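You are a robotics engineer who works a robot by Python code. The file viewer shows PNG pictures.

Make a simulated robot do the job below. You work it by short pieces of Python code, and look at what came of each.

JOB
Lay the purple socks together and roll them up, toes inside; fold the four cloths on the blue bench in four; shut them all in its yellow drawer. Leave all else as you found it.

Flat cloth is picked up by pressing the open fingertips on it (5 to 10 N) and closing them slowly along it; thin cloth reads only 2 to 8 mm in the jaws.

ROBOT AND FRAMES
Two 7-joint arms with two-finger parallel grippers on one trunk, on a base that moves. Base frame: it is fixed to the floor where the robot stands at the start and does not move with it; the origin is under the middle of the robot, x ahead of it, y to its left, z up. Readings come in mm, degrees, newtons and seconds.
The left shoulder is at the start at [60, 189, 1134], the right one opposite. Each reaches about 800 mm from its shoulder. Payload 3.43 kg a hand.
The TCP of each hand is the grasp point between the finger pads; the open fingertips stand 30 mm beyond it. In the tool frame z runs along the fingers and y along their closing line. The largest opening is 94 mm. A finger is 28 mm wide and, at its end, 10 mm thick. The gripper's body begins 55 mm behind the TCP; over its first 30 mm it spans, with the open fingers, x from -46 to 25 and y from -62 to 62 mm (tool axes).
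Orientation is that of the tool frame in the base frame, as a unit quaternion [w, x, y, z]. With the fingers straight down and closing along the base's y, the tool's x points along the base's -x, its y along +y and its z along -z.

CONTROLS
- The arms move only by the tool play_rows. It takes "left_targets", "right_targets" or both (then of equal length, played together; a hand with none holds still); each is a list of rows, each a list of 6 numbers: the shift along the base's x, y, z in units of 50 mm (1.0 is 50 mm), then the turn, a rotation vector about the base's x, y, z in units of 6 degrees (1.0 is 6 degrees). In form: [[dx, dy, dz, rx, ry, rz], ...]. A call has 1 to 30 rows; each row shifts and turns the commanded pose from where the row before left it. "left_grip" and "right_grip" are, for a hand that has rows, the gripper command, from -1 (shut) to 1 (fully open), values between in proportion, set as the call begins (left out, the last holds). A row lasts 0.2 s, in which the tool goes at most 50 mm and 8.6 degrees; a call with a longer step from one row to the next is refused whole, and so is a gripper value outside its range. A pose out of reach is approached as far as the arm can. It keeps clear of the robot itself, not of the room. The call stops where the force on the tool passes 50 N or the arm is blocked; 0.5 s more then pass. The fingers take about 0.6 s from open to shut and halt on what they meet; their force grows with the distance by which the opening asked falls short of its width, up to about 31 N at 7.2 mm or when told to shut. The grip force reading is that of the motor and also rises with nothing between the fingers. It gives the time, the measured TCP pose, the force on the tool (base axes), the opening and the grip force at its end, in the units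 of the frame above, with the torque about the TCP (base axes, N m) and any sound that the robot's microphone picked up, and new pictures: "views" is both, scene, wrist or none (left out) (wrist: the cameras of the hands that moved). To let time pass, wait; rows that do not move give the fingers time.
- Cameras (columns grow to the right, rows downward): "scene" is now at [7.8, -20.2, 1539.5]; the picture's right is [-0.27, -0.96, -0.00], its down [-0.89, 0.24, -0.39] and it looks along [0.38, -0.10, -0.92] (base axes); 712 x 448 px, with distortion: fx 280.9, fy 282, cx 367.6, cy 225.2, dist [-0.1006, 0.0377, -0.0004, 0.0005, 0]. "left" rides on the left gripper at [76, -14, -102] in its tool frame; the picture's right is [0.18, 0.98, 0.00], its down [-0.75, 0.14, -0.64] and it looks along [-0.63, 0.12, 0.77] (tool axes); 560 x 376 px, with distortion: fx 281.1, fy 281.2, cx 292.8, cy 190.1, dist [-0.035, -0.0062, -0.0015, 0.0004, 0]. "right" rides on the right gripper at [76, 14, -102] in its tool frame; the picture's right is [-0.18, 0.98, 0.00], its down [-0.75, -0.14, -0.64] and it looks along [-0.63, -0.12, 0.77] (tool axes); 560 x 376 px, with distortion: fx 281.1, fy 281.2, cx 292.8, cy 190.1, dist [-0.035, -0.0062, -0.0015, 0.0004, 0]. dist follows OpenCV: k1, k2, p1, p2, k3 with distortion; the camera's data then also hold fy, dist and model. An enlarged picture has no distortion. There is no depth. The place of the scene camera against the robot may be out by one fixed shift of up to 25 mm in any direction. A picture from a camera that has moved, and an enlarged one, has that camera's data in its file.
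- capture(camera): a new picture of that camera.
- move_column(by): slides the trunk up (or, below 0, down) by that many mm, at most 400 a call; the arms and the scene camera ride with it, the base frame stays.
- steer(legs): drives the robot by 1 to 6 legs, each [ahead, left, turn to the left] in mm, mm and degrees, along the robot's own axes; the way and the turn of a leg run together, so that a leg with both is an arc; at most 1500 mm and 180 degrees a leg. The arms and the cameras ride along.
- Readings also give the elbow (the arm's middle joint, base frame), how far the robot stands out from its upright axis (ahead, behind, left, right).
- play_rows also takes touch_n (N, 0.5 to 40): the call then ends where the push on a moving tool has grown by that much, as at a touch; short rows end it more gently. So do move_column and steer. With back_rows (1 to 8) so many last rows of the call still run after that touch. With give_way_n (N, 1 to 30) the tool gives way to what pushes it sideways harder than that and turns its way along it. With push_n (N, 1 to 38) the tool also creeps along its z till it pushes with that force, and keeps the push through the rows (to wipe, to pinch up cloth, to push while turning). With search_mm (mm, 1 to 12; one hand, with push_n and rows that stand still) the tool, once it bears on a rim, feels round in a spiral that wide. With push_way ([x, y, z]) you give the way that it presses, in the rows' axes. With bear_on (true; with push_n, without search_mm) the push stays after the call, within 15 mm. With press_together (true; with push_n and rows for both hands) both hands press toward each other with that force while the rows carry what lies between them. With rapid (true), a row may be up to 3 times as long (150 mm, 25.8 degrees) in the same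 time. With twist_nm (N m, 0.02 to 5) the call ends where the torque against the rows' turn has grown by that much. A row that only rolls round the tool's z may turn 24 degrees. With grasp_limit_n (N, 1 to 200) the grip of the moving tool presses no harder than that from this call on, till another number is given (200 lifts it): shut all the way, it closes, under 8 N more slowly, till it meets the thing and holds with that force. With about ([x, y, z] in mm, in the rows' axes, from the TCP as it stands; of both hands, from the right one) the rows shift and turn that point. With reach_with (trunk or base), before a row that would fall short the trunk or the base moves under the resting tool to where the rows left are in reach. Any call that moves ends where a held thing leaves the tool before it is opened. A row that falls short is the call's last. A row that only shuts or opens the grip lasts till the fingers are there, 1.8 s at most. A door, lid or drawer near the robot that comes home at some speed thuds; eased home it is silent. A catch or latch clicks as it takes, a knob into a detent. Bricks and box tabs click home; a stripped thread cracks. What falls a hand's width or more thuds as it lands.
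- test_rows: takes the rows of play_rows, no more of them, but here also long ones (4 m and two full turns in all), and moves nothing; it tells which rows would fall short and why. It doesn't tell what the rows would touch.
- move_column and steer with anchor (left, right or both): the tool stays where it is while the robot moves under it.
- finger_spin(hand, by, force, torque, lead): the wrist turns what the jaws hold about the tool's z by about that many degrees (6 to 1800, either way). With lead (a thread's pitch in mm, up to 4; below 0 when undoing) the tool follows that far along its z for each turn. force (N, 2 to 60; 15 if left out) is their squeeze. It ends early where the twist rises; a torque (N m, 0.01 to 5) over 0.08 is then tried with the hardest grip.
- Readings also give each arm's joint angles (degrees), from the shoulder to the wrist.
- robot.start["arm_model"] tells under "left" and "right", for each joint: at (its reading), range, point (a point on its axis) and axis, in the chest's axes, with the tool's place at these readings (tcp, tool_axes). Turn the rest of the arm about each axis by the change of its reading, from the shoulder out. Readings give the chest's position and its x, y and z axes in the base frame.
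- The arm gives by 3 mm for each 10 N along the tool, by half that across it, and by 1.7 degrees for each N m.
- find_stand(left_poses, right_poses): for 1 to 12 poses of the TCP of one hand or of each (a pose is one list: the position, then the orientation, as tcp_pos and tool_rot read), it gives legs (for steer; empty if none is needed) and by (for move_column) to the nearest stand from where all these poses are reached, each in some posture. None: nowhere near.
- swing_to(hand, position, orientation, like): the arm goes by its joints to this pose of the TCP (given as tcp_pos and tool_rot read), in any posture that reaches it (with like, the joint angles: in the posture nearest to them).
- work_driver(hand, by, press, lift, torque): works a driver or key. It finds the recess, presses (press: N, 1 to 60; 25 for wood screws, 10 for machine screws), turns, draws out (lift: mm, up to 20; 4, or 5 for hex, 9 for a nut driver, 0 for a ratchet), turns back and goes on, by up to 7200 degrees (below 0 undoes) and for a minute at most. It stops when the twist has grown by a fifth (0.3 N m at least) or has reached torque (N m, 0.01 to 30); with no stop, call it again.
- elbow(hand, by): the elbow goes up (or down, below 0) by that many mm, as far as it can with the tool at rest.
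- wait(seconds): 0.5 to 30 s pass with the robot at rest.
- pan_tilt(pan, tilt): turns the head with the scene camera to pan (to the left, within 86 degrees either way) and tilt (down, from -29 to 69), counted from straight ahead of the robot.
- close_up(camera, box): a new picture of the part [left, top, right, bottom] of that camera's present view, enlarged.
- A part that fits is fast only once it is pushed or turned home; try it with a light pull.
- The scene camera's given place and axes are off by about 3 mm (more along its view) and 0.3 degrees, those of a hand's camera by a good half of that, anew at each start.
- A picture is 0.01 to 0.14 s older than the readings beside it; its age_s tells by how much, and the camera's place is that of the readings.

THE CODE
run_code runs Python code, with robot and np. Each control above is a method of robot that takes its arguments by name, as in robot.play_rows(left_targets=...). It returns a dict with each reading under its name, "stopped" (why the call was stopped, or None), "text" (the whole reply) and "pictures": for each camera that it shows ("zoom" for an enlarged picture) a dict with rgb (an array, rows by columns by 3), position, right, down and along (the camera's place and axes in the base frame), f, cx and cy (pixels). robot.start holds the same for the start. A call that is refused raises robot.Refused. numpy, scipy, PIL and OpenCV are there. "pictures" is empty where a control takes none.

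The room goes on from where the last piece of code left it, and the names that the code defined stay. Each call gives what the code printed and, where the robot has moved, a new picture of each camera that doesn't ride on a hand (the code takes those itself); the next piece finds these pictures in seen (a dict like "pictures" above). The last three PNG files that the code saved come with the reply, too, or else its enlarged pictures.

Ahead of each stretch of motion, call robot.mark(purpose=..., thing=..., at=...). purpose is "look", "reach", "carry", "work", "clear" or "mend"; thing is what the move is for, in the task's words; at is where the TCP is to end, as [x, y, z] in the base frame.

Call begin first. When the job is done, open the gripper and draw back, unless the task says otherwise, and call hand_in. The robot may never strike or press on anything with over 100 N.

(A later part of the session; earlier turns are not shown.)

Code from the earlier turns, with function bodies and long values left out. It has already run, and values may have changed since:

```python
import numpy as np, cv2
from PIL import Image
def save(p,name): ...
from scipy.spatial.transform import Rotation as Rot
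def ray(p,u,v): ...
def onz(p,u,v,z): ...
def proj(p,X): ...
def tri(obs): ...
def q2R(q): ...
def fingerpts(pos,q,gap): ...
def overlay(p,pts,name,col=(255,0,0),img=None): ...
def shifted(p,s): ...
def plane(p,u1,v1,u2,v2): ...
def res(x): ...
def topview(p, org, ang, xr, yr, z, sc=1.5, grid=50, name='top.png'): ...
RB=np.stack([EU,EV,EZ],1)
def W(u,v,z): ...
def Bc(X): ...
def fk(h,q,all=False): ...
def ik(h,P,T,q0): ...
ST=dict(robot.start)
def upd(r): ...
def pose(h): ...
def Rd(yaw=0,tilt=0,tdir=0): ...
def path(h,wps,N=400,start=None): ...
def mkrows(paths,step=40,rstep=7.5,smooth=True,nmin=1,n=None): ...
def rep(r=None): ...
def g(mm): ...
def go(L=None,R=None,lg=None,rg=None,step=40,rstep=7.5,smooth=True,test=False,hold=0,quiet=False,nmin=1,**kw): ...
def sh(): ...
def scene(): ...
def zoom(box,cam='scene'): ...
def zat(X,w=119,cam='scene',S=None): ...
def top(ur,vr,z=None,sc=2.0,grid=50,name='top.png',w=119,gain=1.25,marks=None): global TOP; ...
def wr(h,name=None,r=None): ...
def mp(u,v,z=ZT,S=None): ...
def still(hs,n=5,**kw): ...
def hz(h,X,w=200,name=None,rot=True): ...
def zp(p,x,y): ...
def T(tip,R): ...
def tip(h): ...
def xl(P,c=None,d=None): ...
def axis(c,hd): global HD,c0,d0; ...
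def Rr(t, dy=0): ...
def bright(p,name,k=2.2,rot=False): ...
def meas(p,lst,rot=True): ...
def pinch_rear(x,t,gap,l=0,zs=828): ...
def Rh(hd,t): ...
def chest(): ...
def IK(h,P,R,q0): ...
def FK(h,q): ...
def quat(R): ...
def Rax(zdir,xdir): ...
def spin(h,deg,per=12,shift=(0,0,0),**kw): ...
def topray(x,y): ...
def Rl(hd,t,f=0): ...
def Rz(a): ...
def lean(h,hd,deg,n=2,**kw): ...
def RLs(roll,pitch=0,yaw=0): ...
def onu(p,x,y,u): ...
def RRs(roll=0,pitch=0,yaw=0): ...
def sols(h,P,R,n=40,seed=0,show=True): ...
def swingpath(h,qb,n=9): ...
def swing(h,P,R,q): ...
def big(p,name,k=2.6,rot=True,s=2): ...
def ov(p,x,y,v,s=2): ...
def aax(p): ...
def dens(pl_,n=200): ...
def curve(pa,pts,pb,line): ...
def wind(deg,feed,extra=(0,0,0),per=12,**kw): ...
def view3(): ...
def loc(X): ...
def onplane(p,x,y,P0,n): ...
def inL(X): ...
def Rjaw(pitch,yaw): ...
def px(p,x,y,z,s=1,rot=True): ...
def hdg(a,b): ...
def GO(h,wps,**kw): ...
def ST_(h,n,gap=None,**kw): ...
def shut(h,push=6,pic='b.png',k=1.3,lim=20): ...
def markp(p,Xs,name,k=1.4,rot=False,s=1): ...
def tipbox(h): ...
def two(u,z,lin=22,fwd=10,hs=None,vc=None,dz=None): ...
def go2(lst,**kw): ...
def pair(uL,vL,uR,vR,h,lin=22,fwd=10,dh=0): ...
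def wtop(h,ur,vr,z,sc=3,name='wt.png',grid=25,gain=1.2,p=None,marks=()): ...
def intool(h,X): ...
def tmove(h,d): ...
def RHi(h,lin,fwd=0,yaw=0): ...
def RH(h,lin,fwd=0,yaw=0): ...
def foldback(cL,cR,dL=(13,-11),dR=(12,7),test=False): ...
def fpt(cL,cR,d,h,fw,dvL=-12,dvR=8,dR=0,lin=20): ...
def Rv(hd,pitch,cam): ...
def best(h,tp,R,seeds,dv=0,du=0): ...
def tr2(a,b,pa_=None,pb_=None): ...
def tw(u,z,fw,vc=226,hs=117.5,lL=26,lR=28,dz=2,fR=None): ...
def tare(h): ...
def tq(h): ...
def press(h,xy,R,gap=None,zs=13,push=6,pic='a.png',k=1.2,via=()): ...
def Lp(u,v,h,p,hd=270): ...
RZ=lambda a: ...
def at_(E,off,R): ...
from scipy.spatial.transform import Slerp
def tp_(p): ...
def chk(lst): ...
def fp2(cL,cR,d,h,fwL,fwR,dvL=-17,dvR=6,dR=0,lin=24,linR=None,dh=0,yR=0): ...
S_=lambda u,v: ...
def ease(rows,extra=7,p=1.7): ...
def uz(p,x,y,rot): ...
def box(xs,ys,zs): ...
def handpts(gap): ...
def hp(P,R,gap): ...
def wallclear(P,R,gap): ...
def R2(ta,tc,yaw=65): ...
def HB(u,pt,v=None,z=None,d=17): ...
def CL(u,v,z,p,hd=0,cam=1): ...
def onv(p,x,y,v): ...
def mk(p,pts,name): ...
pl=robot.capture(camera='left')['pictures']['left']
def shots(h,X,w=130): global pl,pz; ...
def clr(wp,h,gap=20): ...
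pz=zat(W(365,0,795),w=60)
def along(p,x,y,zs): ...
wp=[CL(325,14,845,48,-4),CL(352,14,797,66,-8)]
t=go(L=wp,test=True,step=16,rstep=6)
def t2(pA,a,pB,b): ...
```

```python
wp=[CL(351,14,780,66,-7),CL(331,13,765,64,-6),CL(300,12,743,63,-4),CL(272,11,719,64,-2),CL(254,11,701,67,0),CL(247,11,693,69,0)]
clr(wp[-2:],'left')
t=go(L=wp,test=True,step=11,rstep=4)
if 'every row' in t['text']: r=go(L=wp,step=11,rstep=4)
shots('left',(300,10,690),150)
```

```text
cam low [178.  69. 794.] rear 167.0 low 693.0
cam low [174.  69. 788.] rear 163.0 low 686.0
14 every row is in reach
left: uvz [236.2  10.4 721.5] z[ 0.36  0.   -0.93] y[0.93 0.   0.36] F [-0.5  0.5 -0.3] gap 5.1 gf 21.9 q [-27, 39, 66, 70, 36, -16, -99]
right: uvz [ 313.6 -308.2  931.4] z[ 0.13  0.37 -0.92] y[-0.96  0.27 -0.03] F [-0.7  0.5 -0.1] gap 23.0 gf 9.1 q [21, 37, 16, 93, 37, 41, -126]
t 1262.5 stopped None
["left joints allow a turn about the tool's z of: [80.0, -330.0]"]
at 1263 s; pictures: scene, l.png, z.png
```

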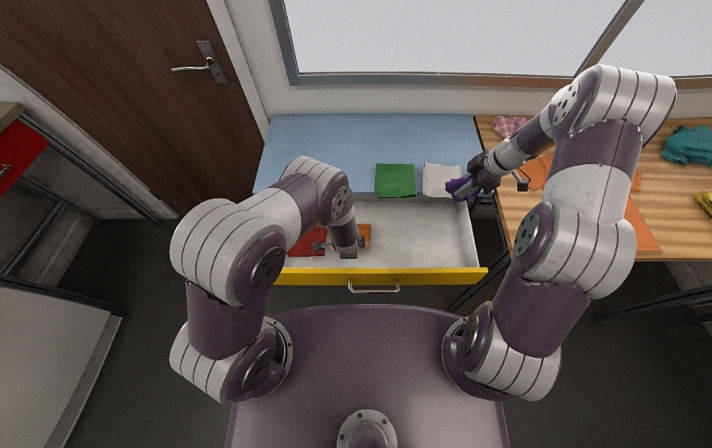

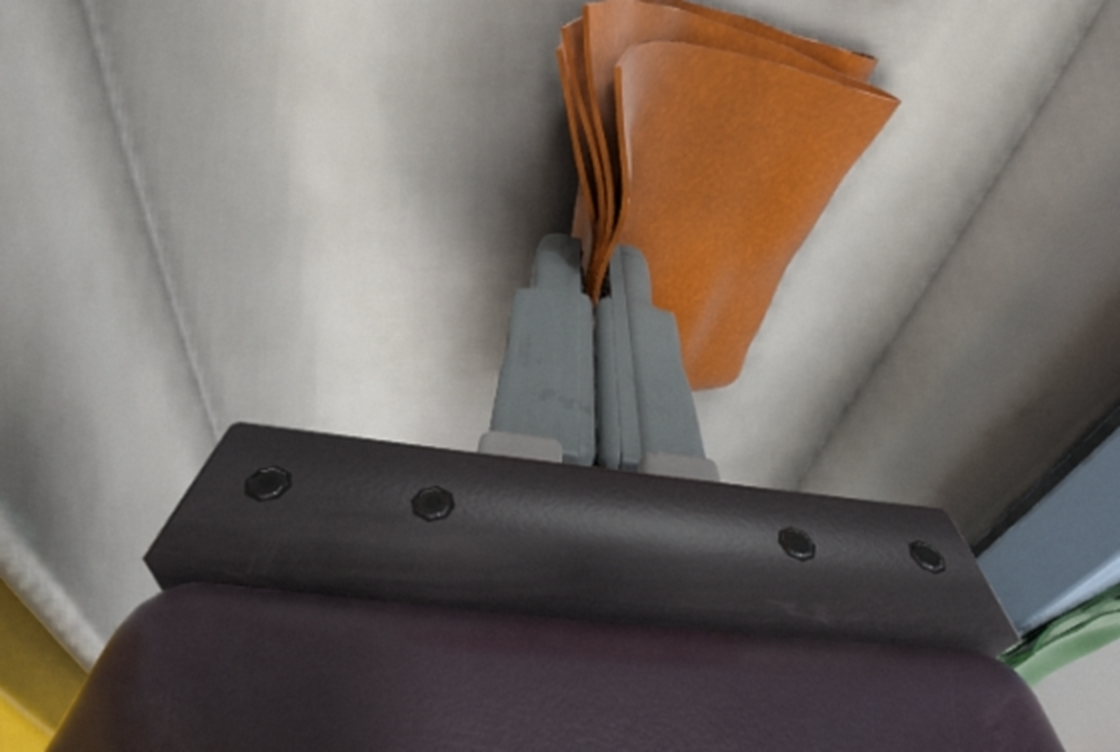

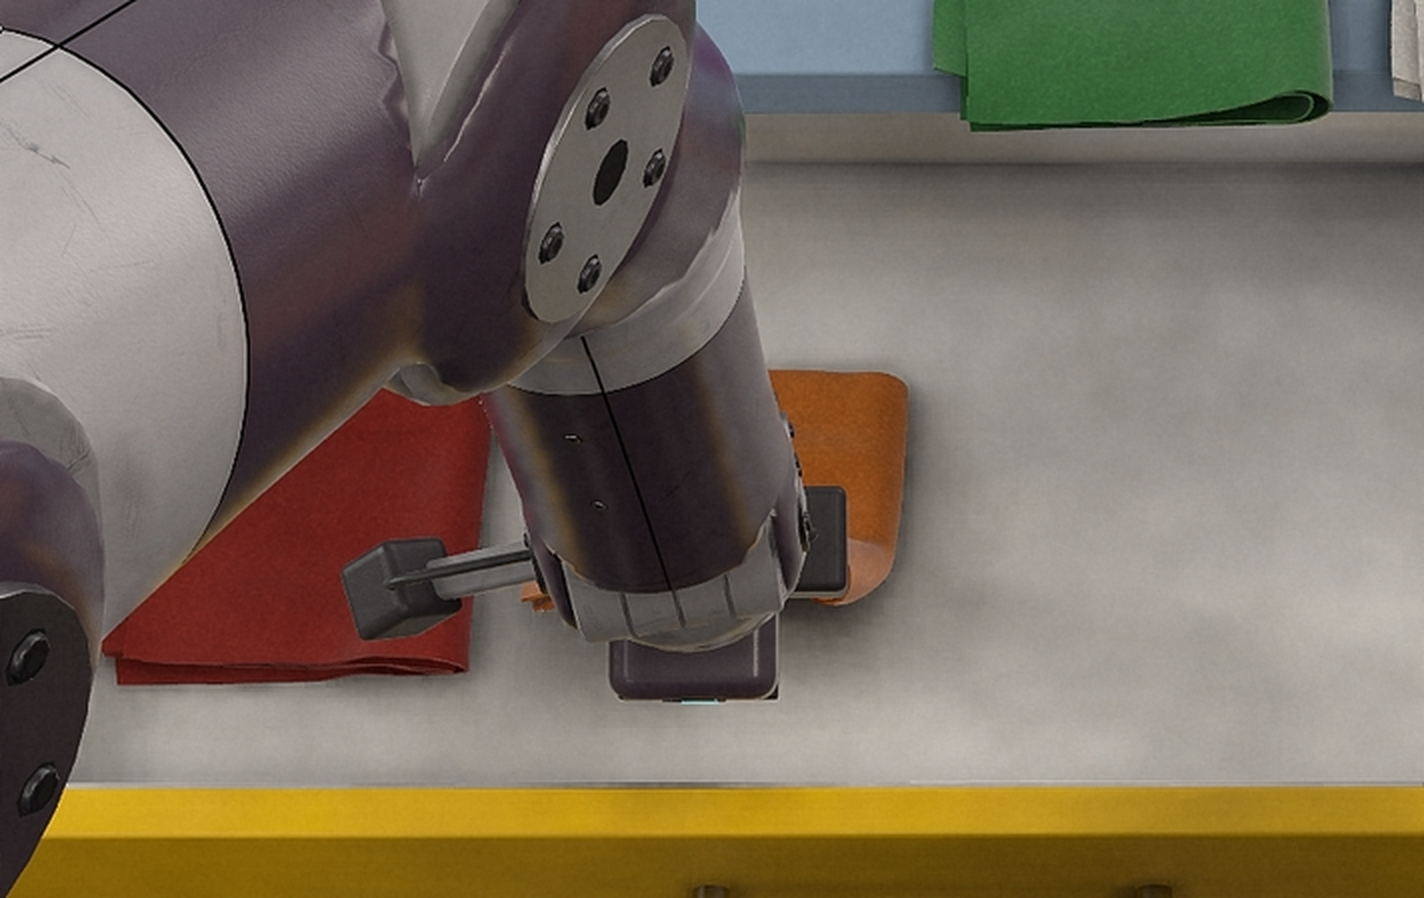

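```python
def SK(u,v,z,ta=23,tc=2,yaw=90): return T((u,v,z),R2(ta,tc,yaw))
print(Bc(np.array(pose('right')[1].as_matrix()[:,2])),RB.T@R2(23,2,75).as_matrix())
L1=[CL(241,11,722,70)]
L2=[CL(232,50,790,68),CL(185,150,840,68),CL(150,215,850,68)]
R2w=[SK(305,-260,900,yaw=78),SK(280,-140,850,yaw=84),SK(258,-20,780,yaw=90)]
go(L=L1+L2,test=True); go(R=R2w+[SK(250,18,725),SK(280,18,689)],test=True)
q=np.array(ST['right_joint angles'],float)
for p in R2w+[SK(250,18,725),SK(280,18,689)]:
    q,e=IK('right',p[0],p[1],q);print(q.round(0),round(e,1))
```

```text
[ 0.13418127  0.36997292 -0.91930159] [[-0.23156988 -0.96355633  0.13392006]
 [-0.89093616  0.26533989  0.36854782]
 [-0.39065092 -0.03396965 -0.91991191]]
8 every row is in reach
11 right hand would fall short: row 9 (row 9: the arm would meet the other arm; short by 18.0 mm and 0.0 degrees; another posture of the arm reaches the last pose; with reach_with the robot looks for a place from which the rows are in reach)
[  17.   35.   18.   96.   39.   38. -128.] 0.0
[   0.   34.   27.   98.   56.   28. -136.] 0.0
[ -18.   42.   36.   86.   72.   22. -141.] 0.0
[ -24.   51.   39.   75.   80.   20. -144.] 0.0
[ -22.   64.   31.   68.   72.   22. -137.] 0.0
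at 1263 s; pictures: scene
```

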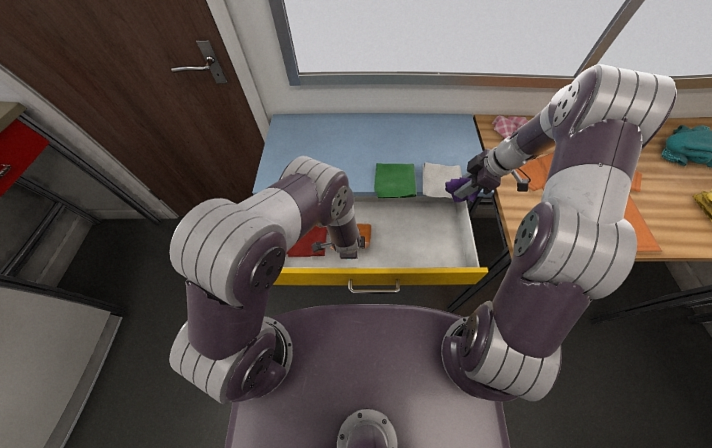

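```python
robot.mark(purpose='clear',thing='orange cloth',at=L2[-1][0].tolist())
ST_('left',2,gap=22,quiet=True)
go(L=L1,step=14,quiet=True)
R2w=[SK(305,-270,900,yaw=78),SK(285,-190,865,yaw=83),SK(265,-110,815,yaw=88)]
t=go(L=L2,R=R2w,test=True)
robot.mark(purpose='carry',thing='purple socks roll',at=SK(280,18,689)[0].tolist())
if 'every row' in t['text']: r=go(L=L2,R=R2w,step=28)
shots('right',(280,60,680),170)
```

```text
8 every row is in reach
left: uvz [140.2 215.1 877.8] z[ 0.37 -0.   -0.93] y[0.93 0.   0.37] F [-0.4  0.3 -0.3] gap 22.2 gf 0.1 q [21, -4, 63, 119, -23, -20, -87]
right: uvz [ 263.8 -120.7  842.7] z[ 0.04  0.39 -0.92] y[-1.    0.04 -0.03] F [-0.3  0.2  0. ] gap 22.6 gf 8.5 q [-4, 35, 35, 92, 62, 26, -142]
t 1267.2 stopped None
["left joints allow a turn about the tool's z of: [100.0, -270.0]", "right joints allow a turn about the tool's z of: [320.0, -60.0]"]
at 1269 s; pictures: scene, l.png, z.png
```

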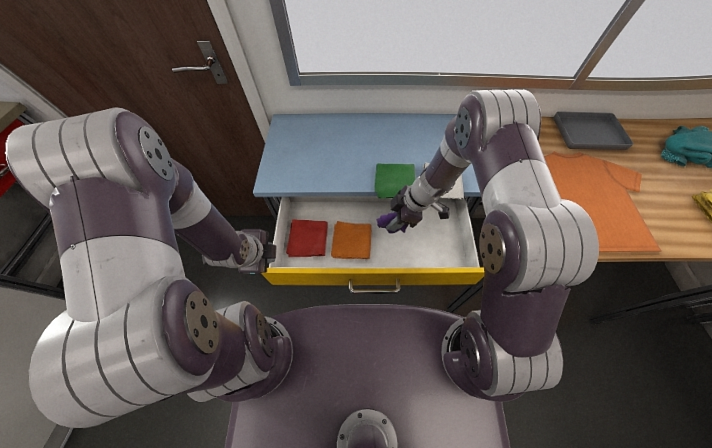

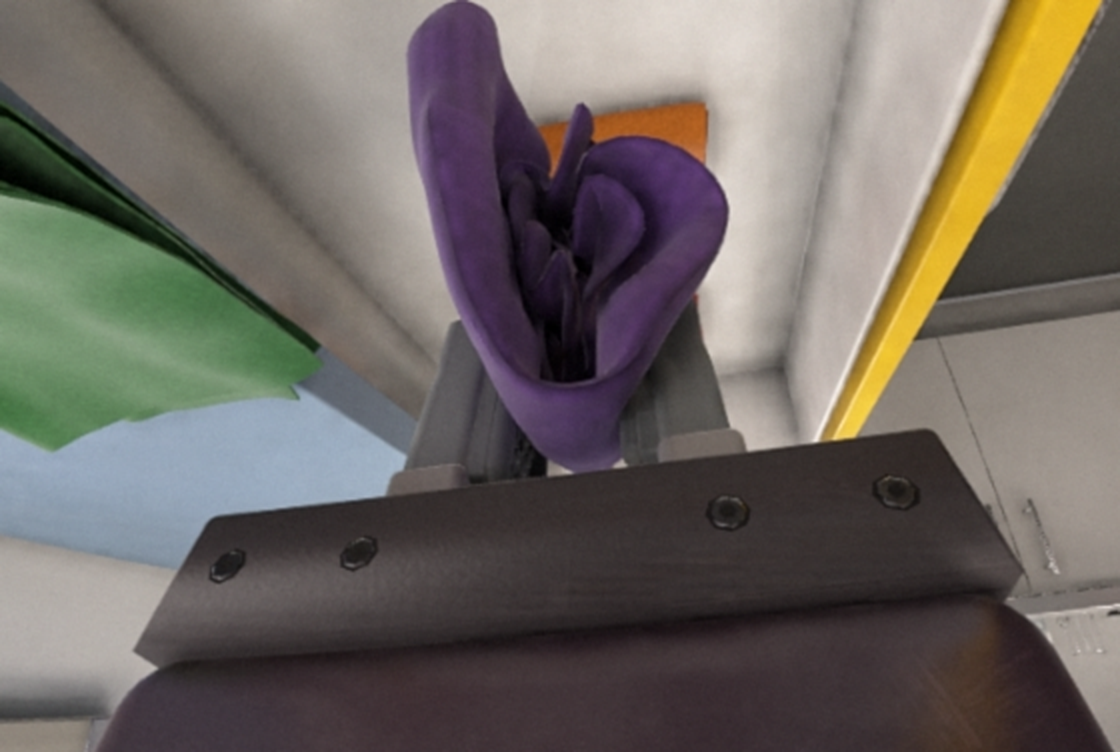

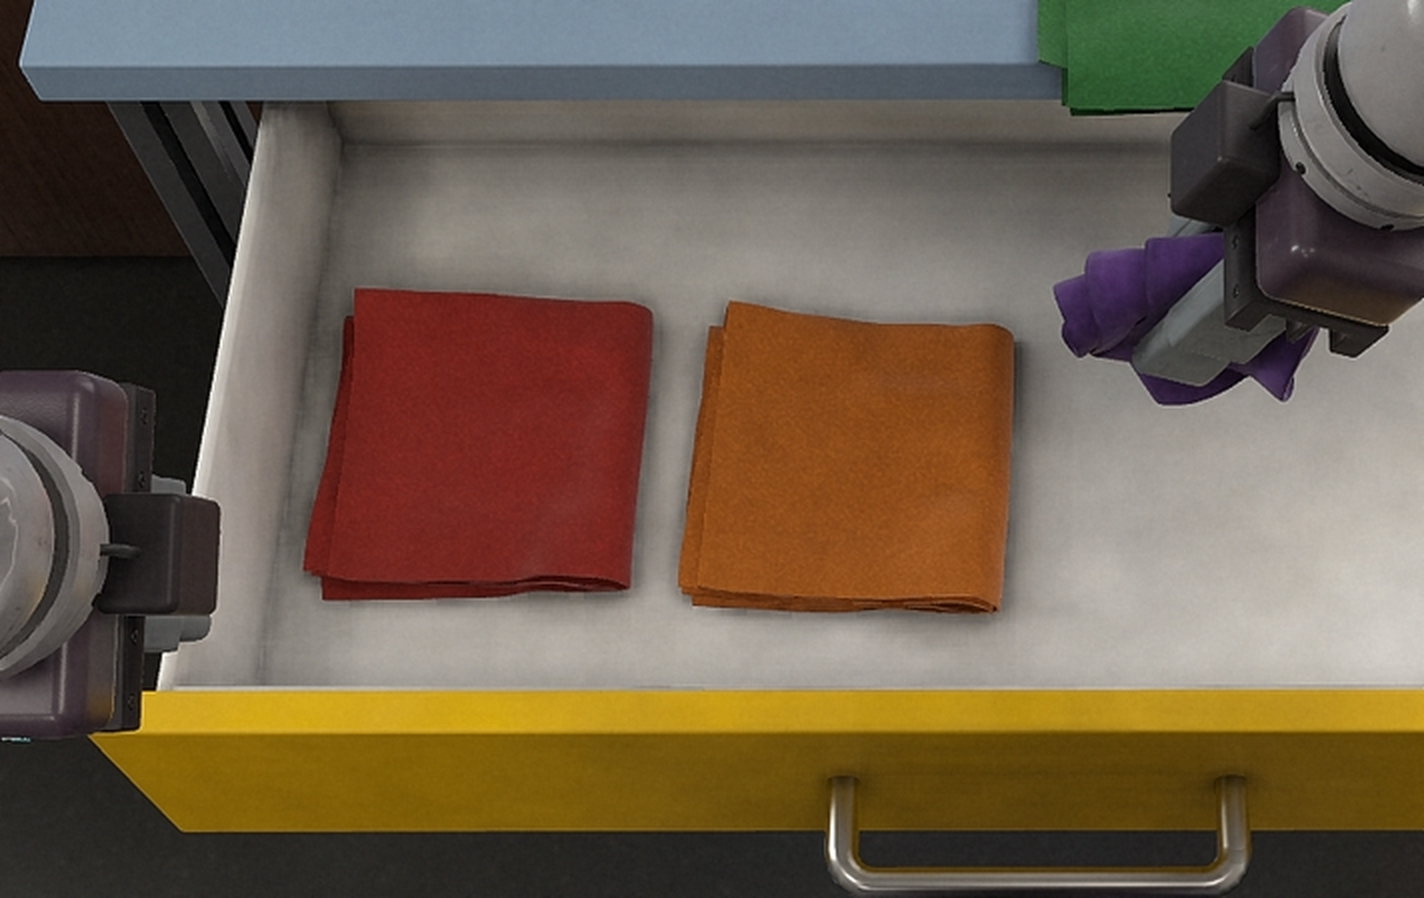

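```python
pr=pl
print('orange near right',t2(pz,(1000,603),pr,(706,108)))
for a in ((731,302),(1012,335),(680,588),(1000,605)): print(Bc(onz(pz,a[0]/2,a[1]/2,676)).round())
print('floor corner by right cam',[onv(pr,785/2,367/2,v) for v in (238,244)])
print('floor front', onu(pr,830/2,150/2,149))
pL=robot.capture(camera='left')['pictures']['left']; print(proj(pL,W(265,-110,800)))
Image.fromarray(pL['rgb']).resize((1120,752),Image.LANCZOS).save('l.png')
pa=zat(W(265,-110,815),w=60);Image.fromarray(np.clip(pa['rgb']*1.5,0,255).astype(np.uint8)).resize((1424,898),Image.LANCZOS).save('z.png')
```

```text
orange near right (array([212.5, -50.8, 680.6]), array([2.9, 2.9]))
[350.  61. 676.]
[334. -58. 676.]
[218.  75. 676.]
[211. -52. 676.]
floor corner by right cam [array([151.7, 238. , 676.4]), array([150.5, 244. , 673.5])]
floor front [149.   2. 669.]
[[309.66450763 302.4320661 ]]
at 1269 s; pictures: l.png, z.png
```

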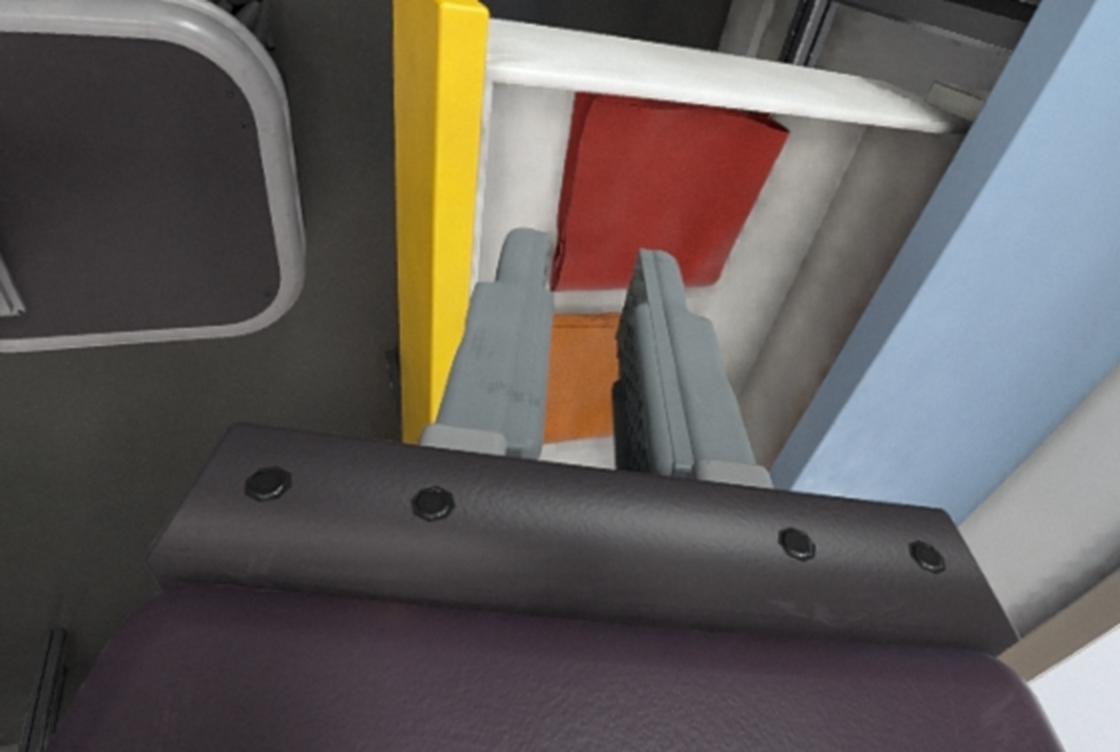

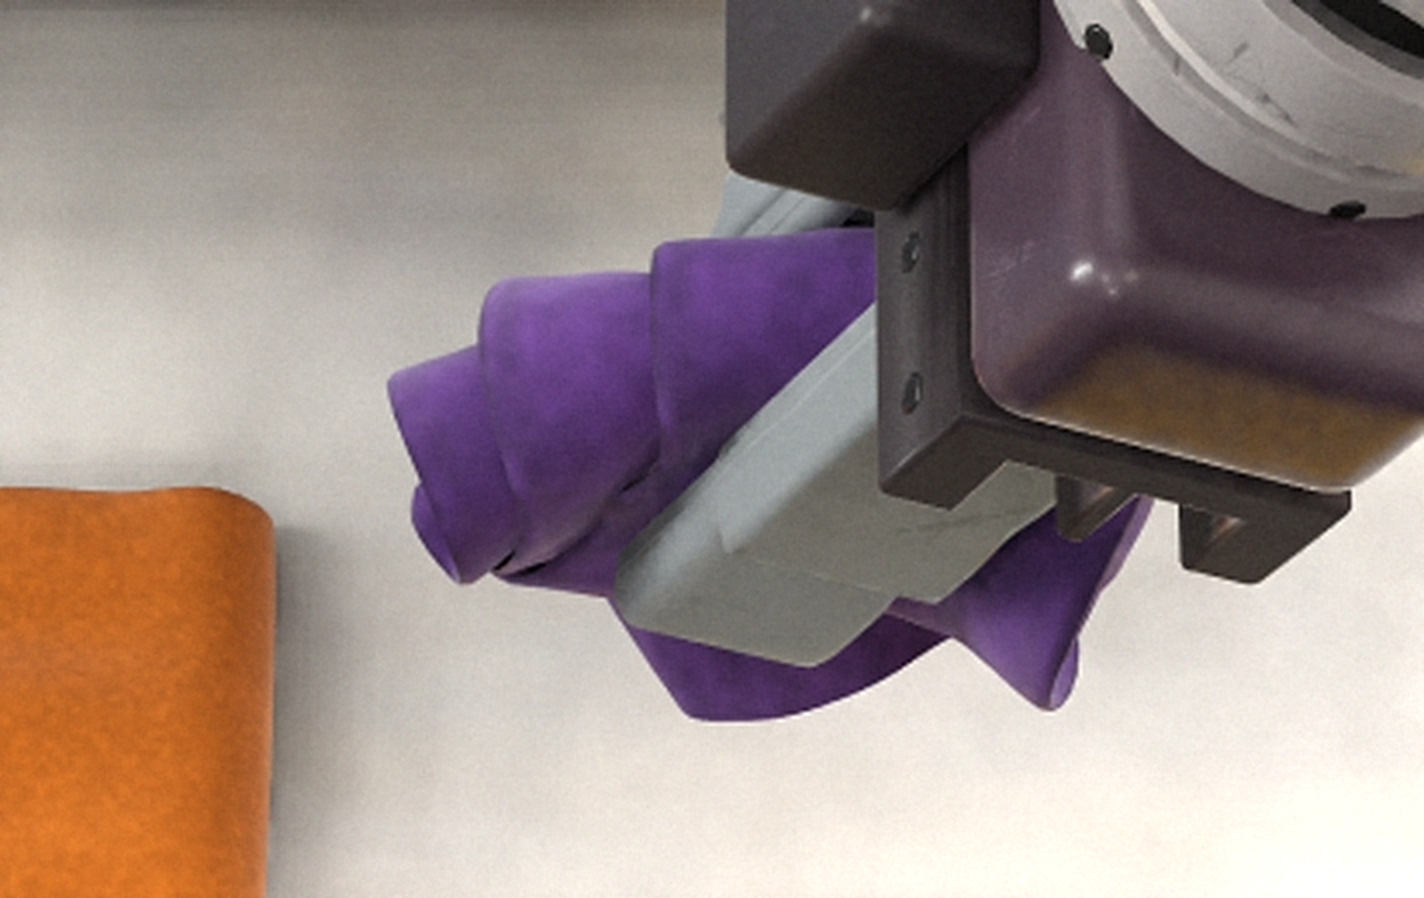

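```python
print('red far-left',t2(pz,(356,290),pL,(789,131)))
print('red near-right',t2(pz,(630,586),pL,(552,290)))
print('floor back edge by left', [Bc(onz(pL,800/2,265/2,z)).round() for z in (660,670,680)], 'scene',[Bc(onz(pz,700/2,142/2,z)).round() for z in (660,670,680)])
print(tip('right'))
for a in ((690,718),(950,640),(1050,710),(390,385)): print(a,[onu(pa,a[0]/2,a[1]/2,u).tolist() for u in (245,265,285,300)])
print('cuff',[onv(pr,455/2,3/2,v).tolist() for v in (-150,-130,-110,-90)])
```

```text
red far-left (array([346.6, 216.2, 690.2]), array([1.4, 1.4]))
red near-right (array([221.1,  95.4, 669.6]), array([0.9, 0.9]))
floor back edge by left [array([440., 105., 660.]), array([428., 111., 670.]), array([417., 117., 680.])] scene [array([444.,  81., 660.]), array([437.,  80., 670.]), array([430.,  79., 680.])]
[ 265.10152809 -108.93502051  815.11410453]
(690, 718) [[245.0, -109.0, 780.0], [265.0, -113.0, 743.0], [285.0, -116.0, 706.0], [300.0, -118.0, 678.0]]
(950, 640) [[245.0, -140.0, 801.0], [265.0, -145.0, 764.0], [285.0, -150.0, 728.0], [300.0, -154.0, 701.0]]
(1050, 710) [[245.0, -155.0, 782.0], [265.0, -160.0, 745.0], [285.0, -166.0, 708.0], [300.0, -170.0, 680.0]]
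(390, 385) [[245.0, -69.0, 862.0], [265.0, -70.0, 829.0], [285.0, -72.0, 796.0], [300.0, -73.0, 771.0]]
cuff [[289.0, -150.0, 744.1], [300.9, -130.0, 703.0], [312.7, -110.0, 662.0], [324.5, -90.0, 620.9]]
at 1269 s; pictures: none, as the robot has not moved
```

```python
po=zat(W(300,-300,718),w=140)
Po=W(313.5,-308.6,931.3);Ro=R2(23,2,75);Pn,Rn=pose('right')
def tt(a,b):
    o1,d1=ray(po,a[0]/2,a[1]/2);o1=Rn.apply(Ro.inv().apply(o1-Po))+Pn;d1=Rn.apply(Ro.inv().apply(d1))
    o2,d2=ray(pa,b[0]/2,b[1]/2)
    s=np.linalg.lstsq(np.c_[d1,-d2],o2-o1,rcond=None)[0];A=o1+d1*s[0];B=o2+d2*s[1]
    return (Bc((A+B)/2)-tip('right')).round(),np.linalg.norm(A-B).round(1)
print('finger low corner',tt((878,168),(815,665)))
print('flap left',tt((797,195),(690,718)))
print('near lobe',tt((990,200),(1050,710)))
print('left end',tt((728,98),(460,582)))
pb=robot.close_up(camera='right',box=[150,0,430,188])['pictures']['zoom'];im=Image.fromarray(np.clip(pb['rgb']*1.8,0,255).astype(np.uint8));im.resize((im.size[0]*2,im.size[1]*2),Image.LANCZOS).save('l.png')
```

```text
finger low corner (array([-30., -13.,  -3.]), np.float64(0.8))
flap left (array([-18.,  -0., -38.]), np.float64(0.5))
near lobe (array([-42., -40.,   8.]), np.float64(1.2))
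left end (array([-24.,  30.,   8.]), np.float64(0.2))
at 1269 s; pictures: l.png
```

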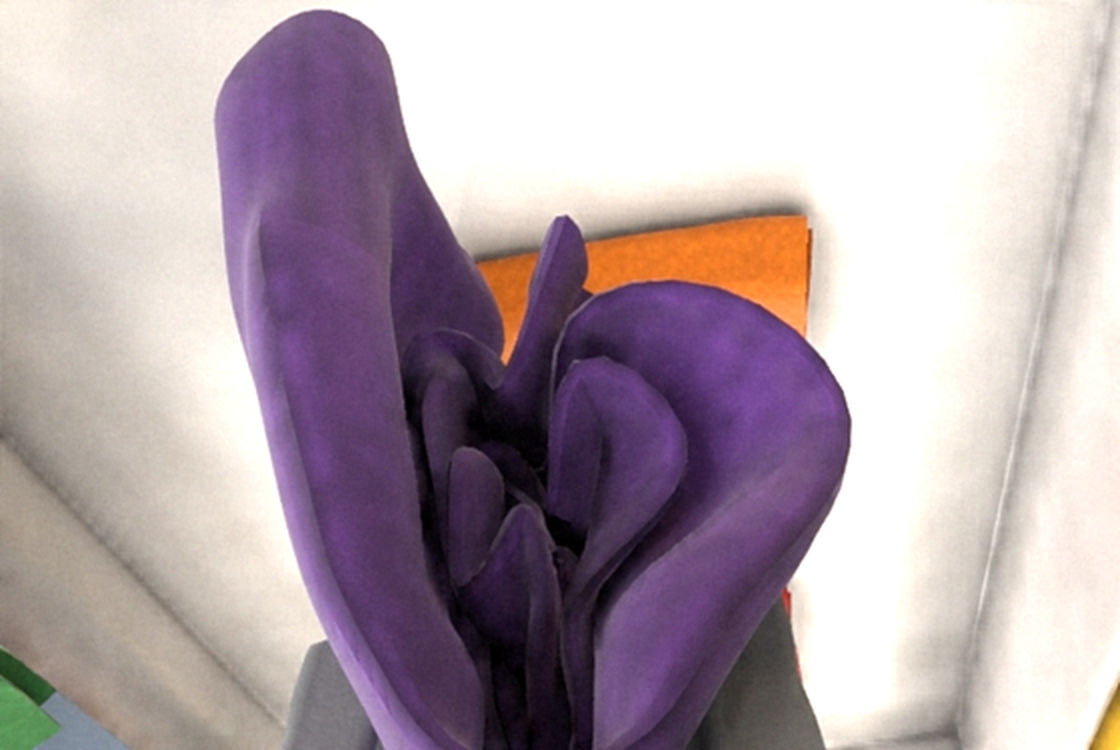

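```python
wp=[SK(248,-20,765),SK(240,19,732),SK(246,19,721),SK(266,19,706),SK(284,19,695)]
t=go(R=wp,test=True)
if 'every row' in t['text']:
    rows=mkrows({'right':path('right',wp)},step=20)['right']
    r=upd(robot.play_rows(right_targets=ease(rows,5).tolist()));rep(r)
print(tip('right'))
shots('right',(280,20,690),110)
pL=robot.capture(camera='left')['pictures']['left'];Image.fromarray(pL['rgb']).resize((1120,752),Image.LANCZOS).save('r.png')
```

```text
6 every row is in reach
left: uvz [140.  215.8 877.6] z[ 0.37 -0.   -0.93] y[0.93 0.   0.37] F [-0.5  0.2 -0.3] gap 22.2 gf 0.0 q [21, -4, 63, 119, -23, -20, -88]
right: uvz [283.    7.4 722.5] z[ 0.04  0.39 -0.92] y[-1.    0.01 -0.04] F [-0.3  0.6  0.5] gap 22.6 gf 9.0 q [-22, 62, 33, 66, 70, 22, -135]
t 1272.0 stopped None
["right joints allow a turn about the tool's z of: [320.0, -70.0]"]
[284.09521258  19.10397389 694.90342678]
at 1272 s; pictures: scene, l.png, z.png, r.png
```

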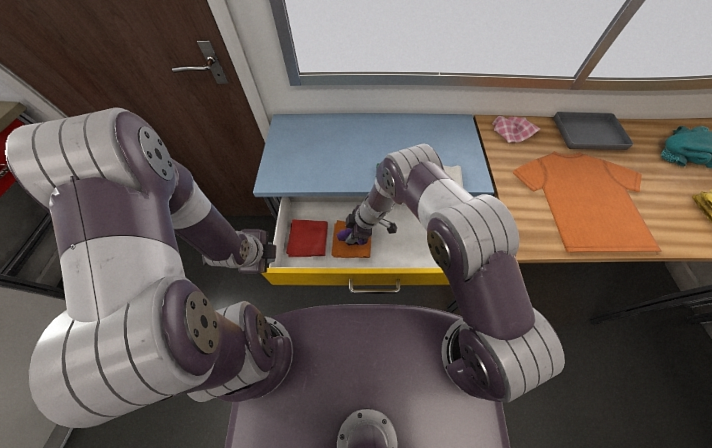

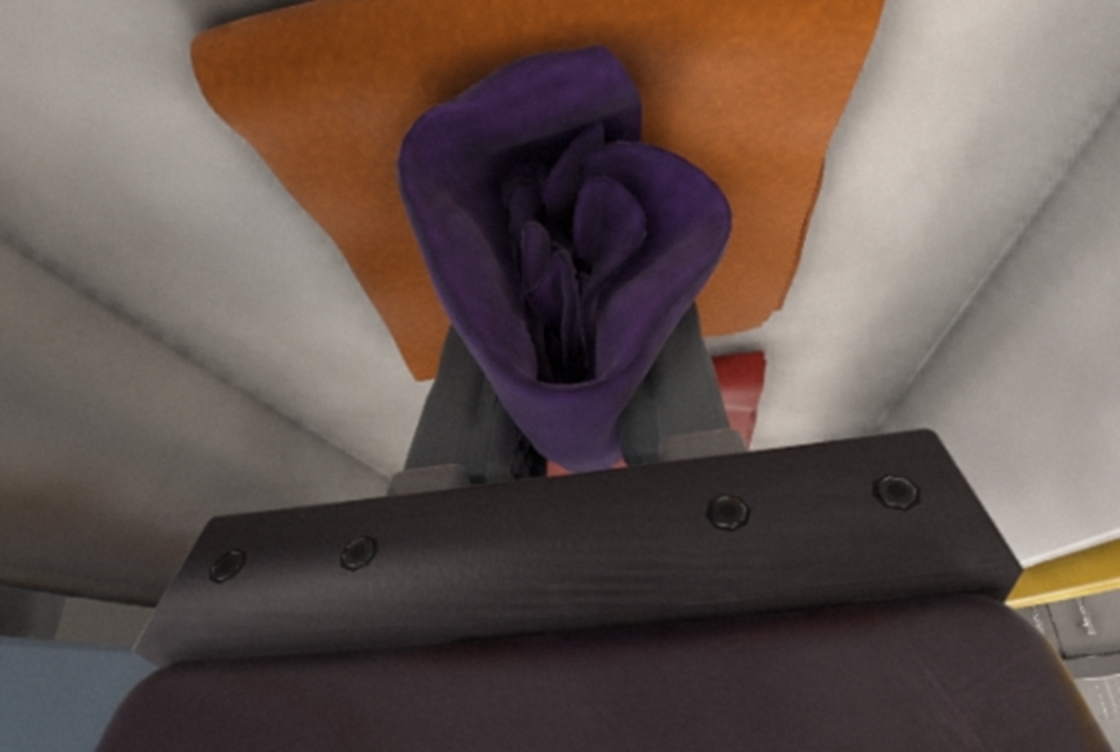

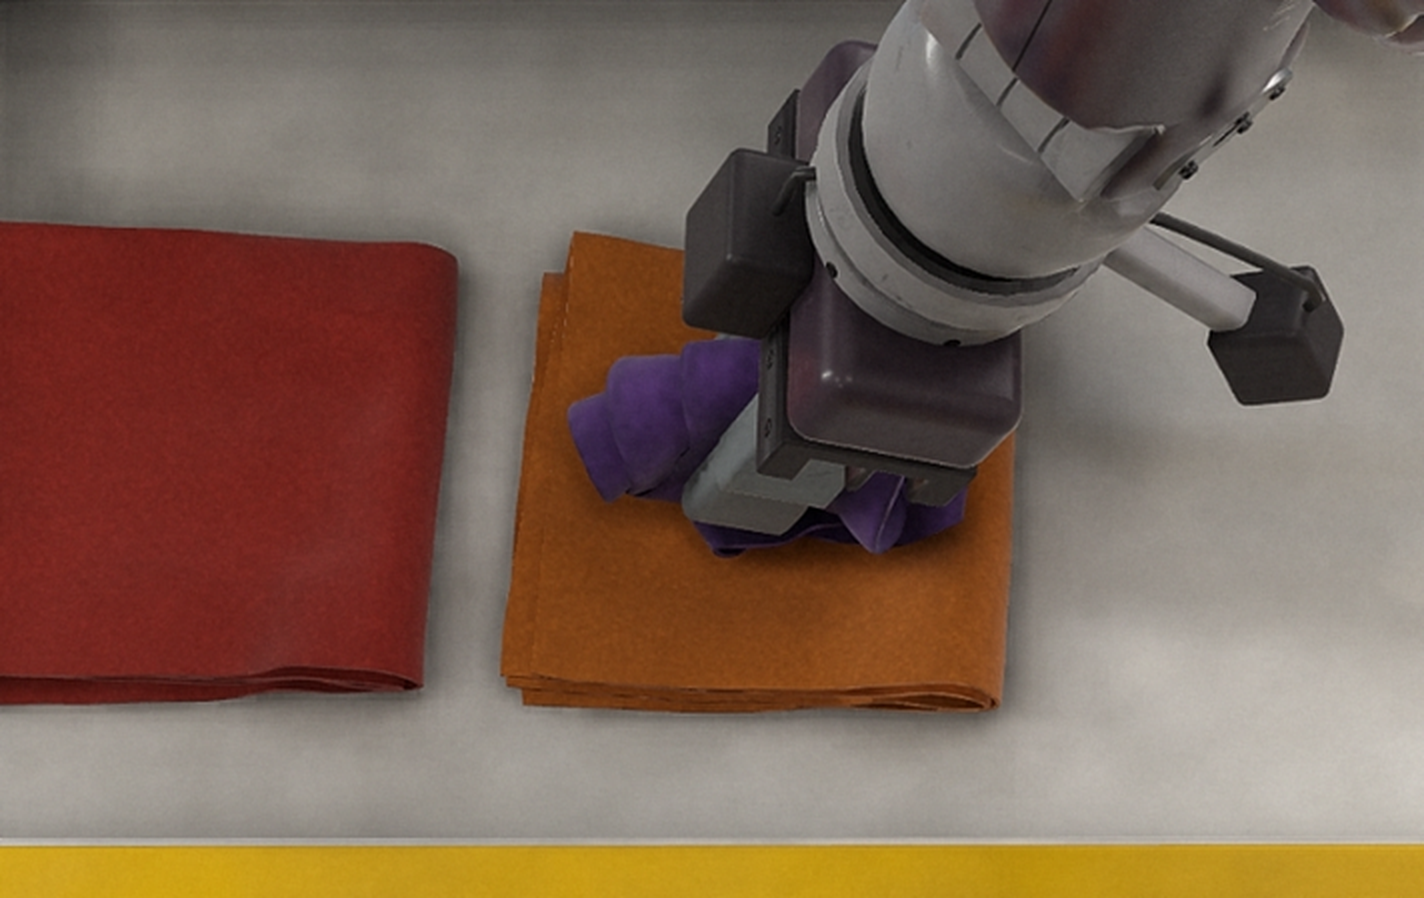

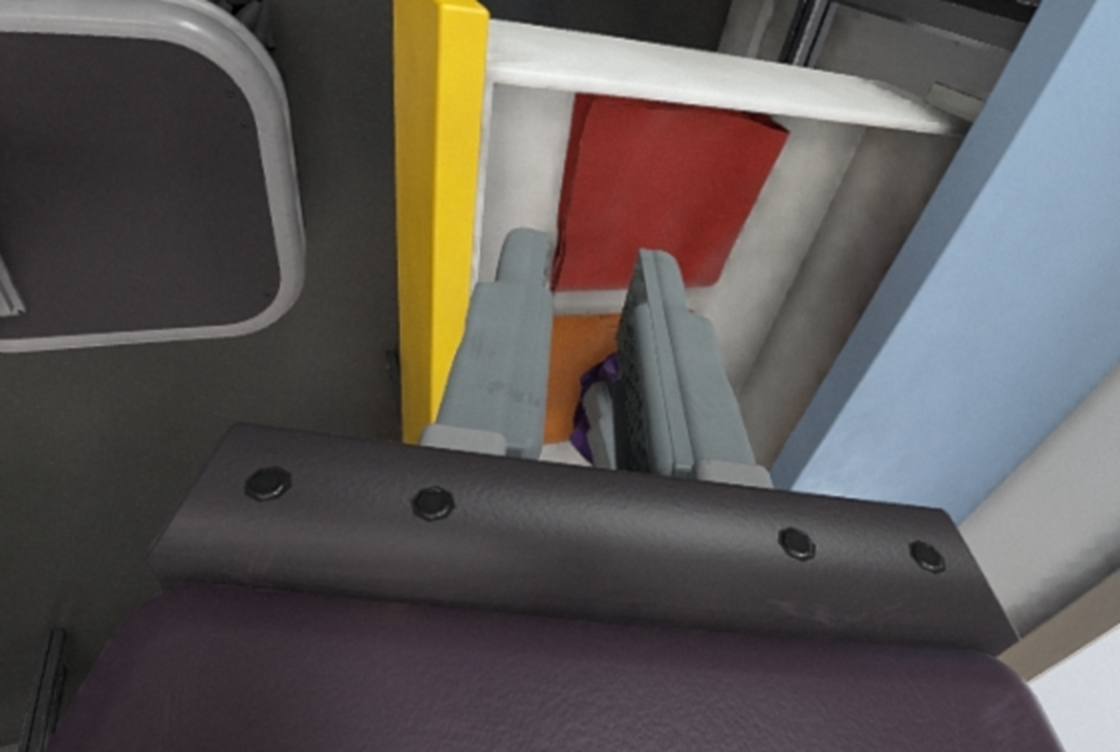

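```python
r=go(R=[SK(285,19,691)],step=4,quiet=True);print(Bc(ST['right_contact_force']))
robot.mark(purpose='clear',thing='purple socks roll',at=SK(283,-15,770)[0].tolist())
r=ST_('right',2,gap=40,quiet=True)
r=ST_('right',2,gap=76)
shots('right',(280,20,690),110)
```

```text
[-0.31812736  0.84189963  1.4       ]
left: uvz [140.  215.8 877.6] z[ 0.37 -0.   -0.93] y[0.93 0.   0.37] F [-0.5  0.4 -0.3] gap 22.2 gf 0.0 q [21, -4, 63, 119, -23, -20, -88]
right: uvz [283.7   7.5 718.3] z[ 0.03  0.39 -0.92] y[-1.    0.01 -0.03] F [-0.1  0.8 -0.1] gap 75.8 gf 0.0 q [-22, 63, 32, 66, 69, 22, -133]
t 1274.7 stopped None
["right joints allow a turn about the tool's z of: [320.0, -70.0]"]
at 1275 s; pictures: scene, l.png, z.png
```

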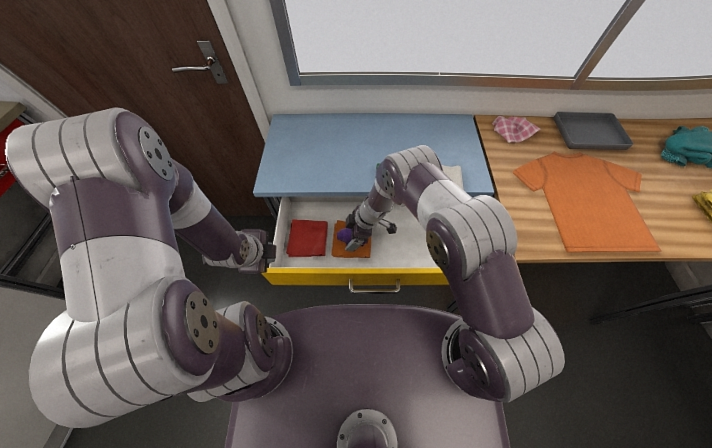

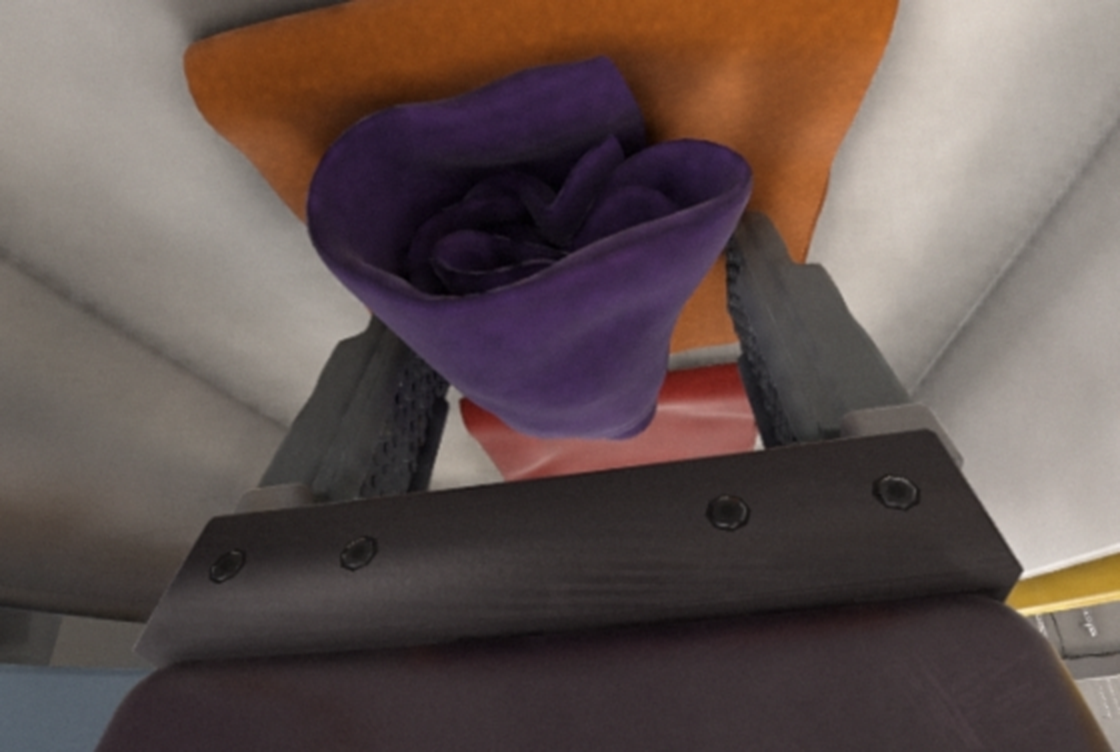

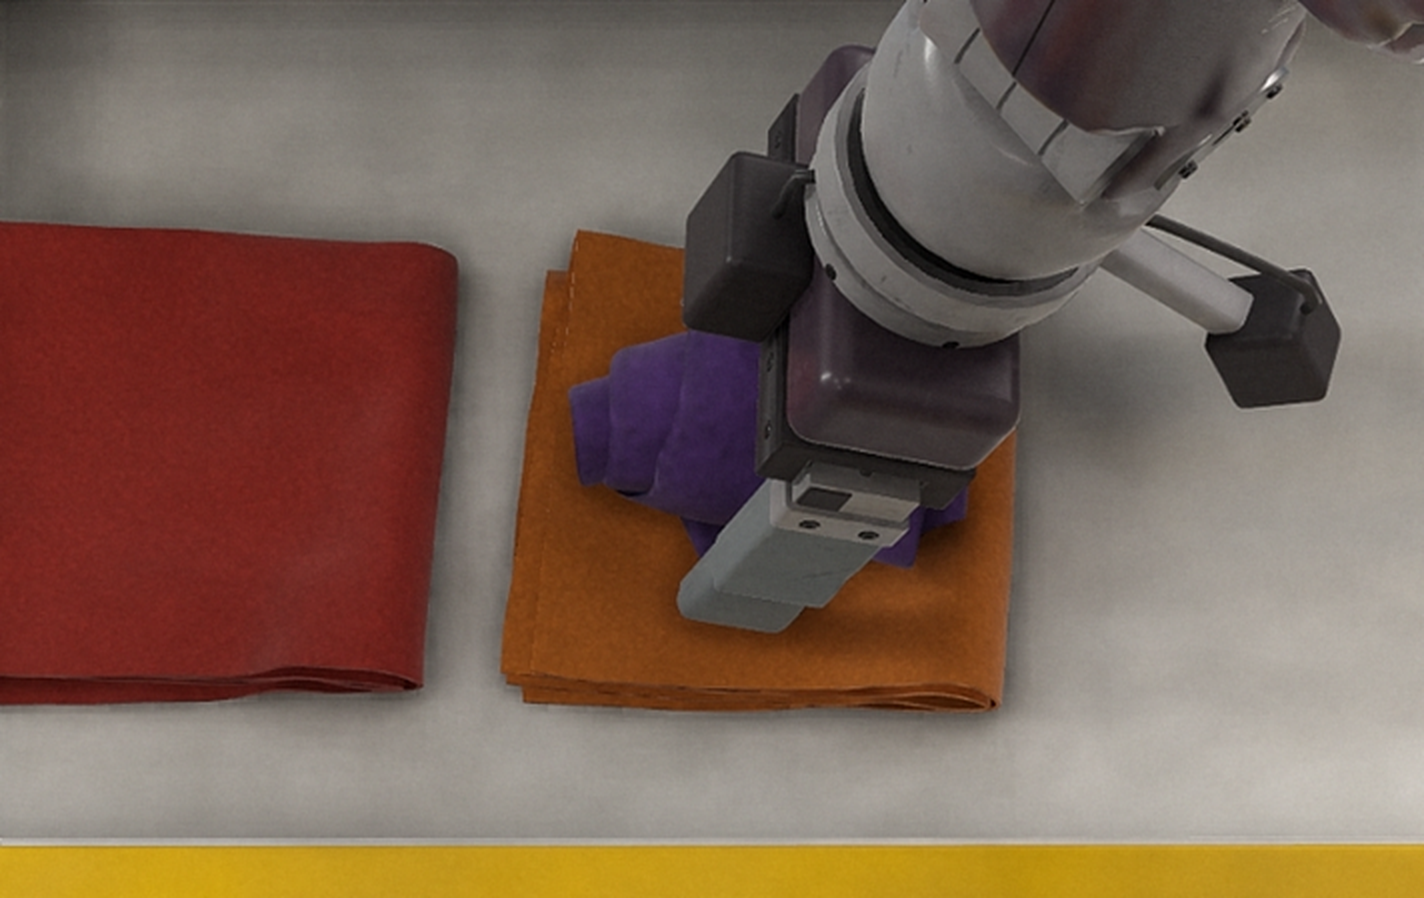

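```python
def CR(u,v,z,p,hd=0): return CL(u,v,z+6,p,hd,-1)
w1=[SK(285,21,745)]
Rm=Slerp([0,1],Rot.concatenate([R2(23,2,90),Rv(0,15,-1)]))
w2=[T((285,-5,780),Rm(0.2)),T((298,-80,808),Rm(0.62)),CR(328,-142,812,15)]
clr(w2,'right',90)
t=go(R=w1+w2,test=True)
if 'every row' in t['text']:
    go(R=w1,rg=92,step=16,quiet=True)
    pq=robot.capture(camera='right')['pictures']['right'];Image.fromarray(pq['rgb']).resize((1120,752),Image.LANCZOS).save('r.png')
    robot.mark(purpose='reach',thing='green cloth',at=CR(382,-142,799,15)[0].tolist())
    r=go(R=w2,rg=52,step=32,rstep=7)
shots('right',(330,-70,720),170)
```

```text
cam low [ 225. -133.  843.] rear 219.0 low 760.0
cam low [ 197. -191.  845.] rear 233.0 low 766.0
cam low [ 208. -200.  815.] rear 226.0 low 761.0
12 right hand would fall short: row 5, 6, 7, 8, 9, 10, 11, 12 (row 5: joint 3, 7 at its end (1 is at the shoulder); short by 4.0 mm and 2.0 degrees; another posture of the arm reaches the last pose; with reach_with the robot looks for a place from which the rows are in reach)
at 1275 s; pictures: scene, l.png, z.png
```

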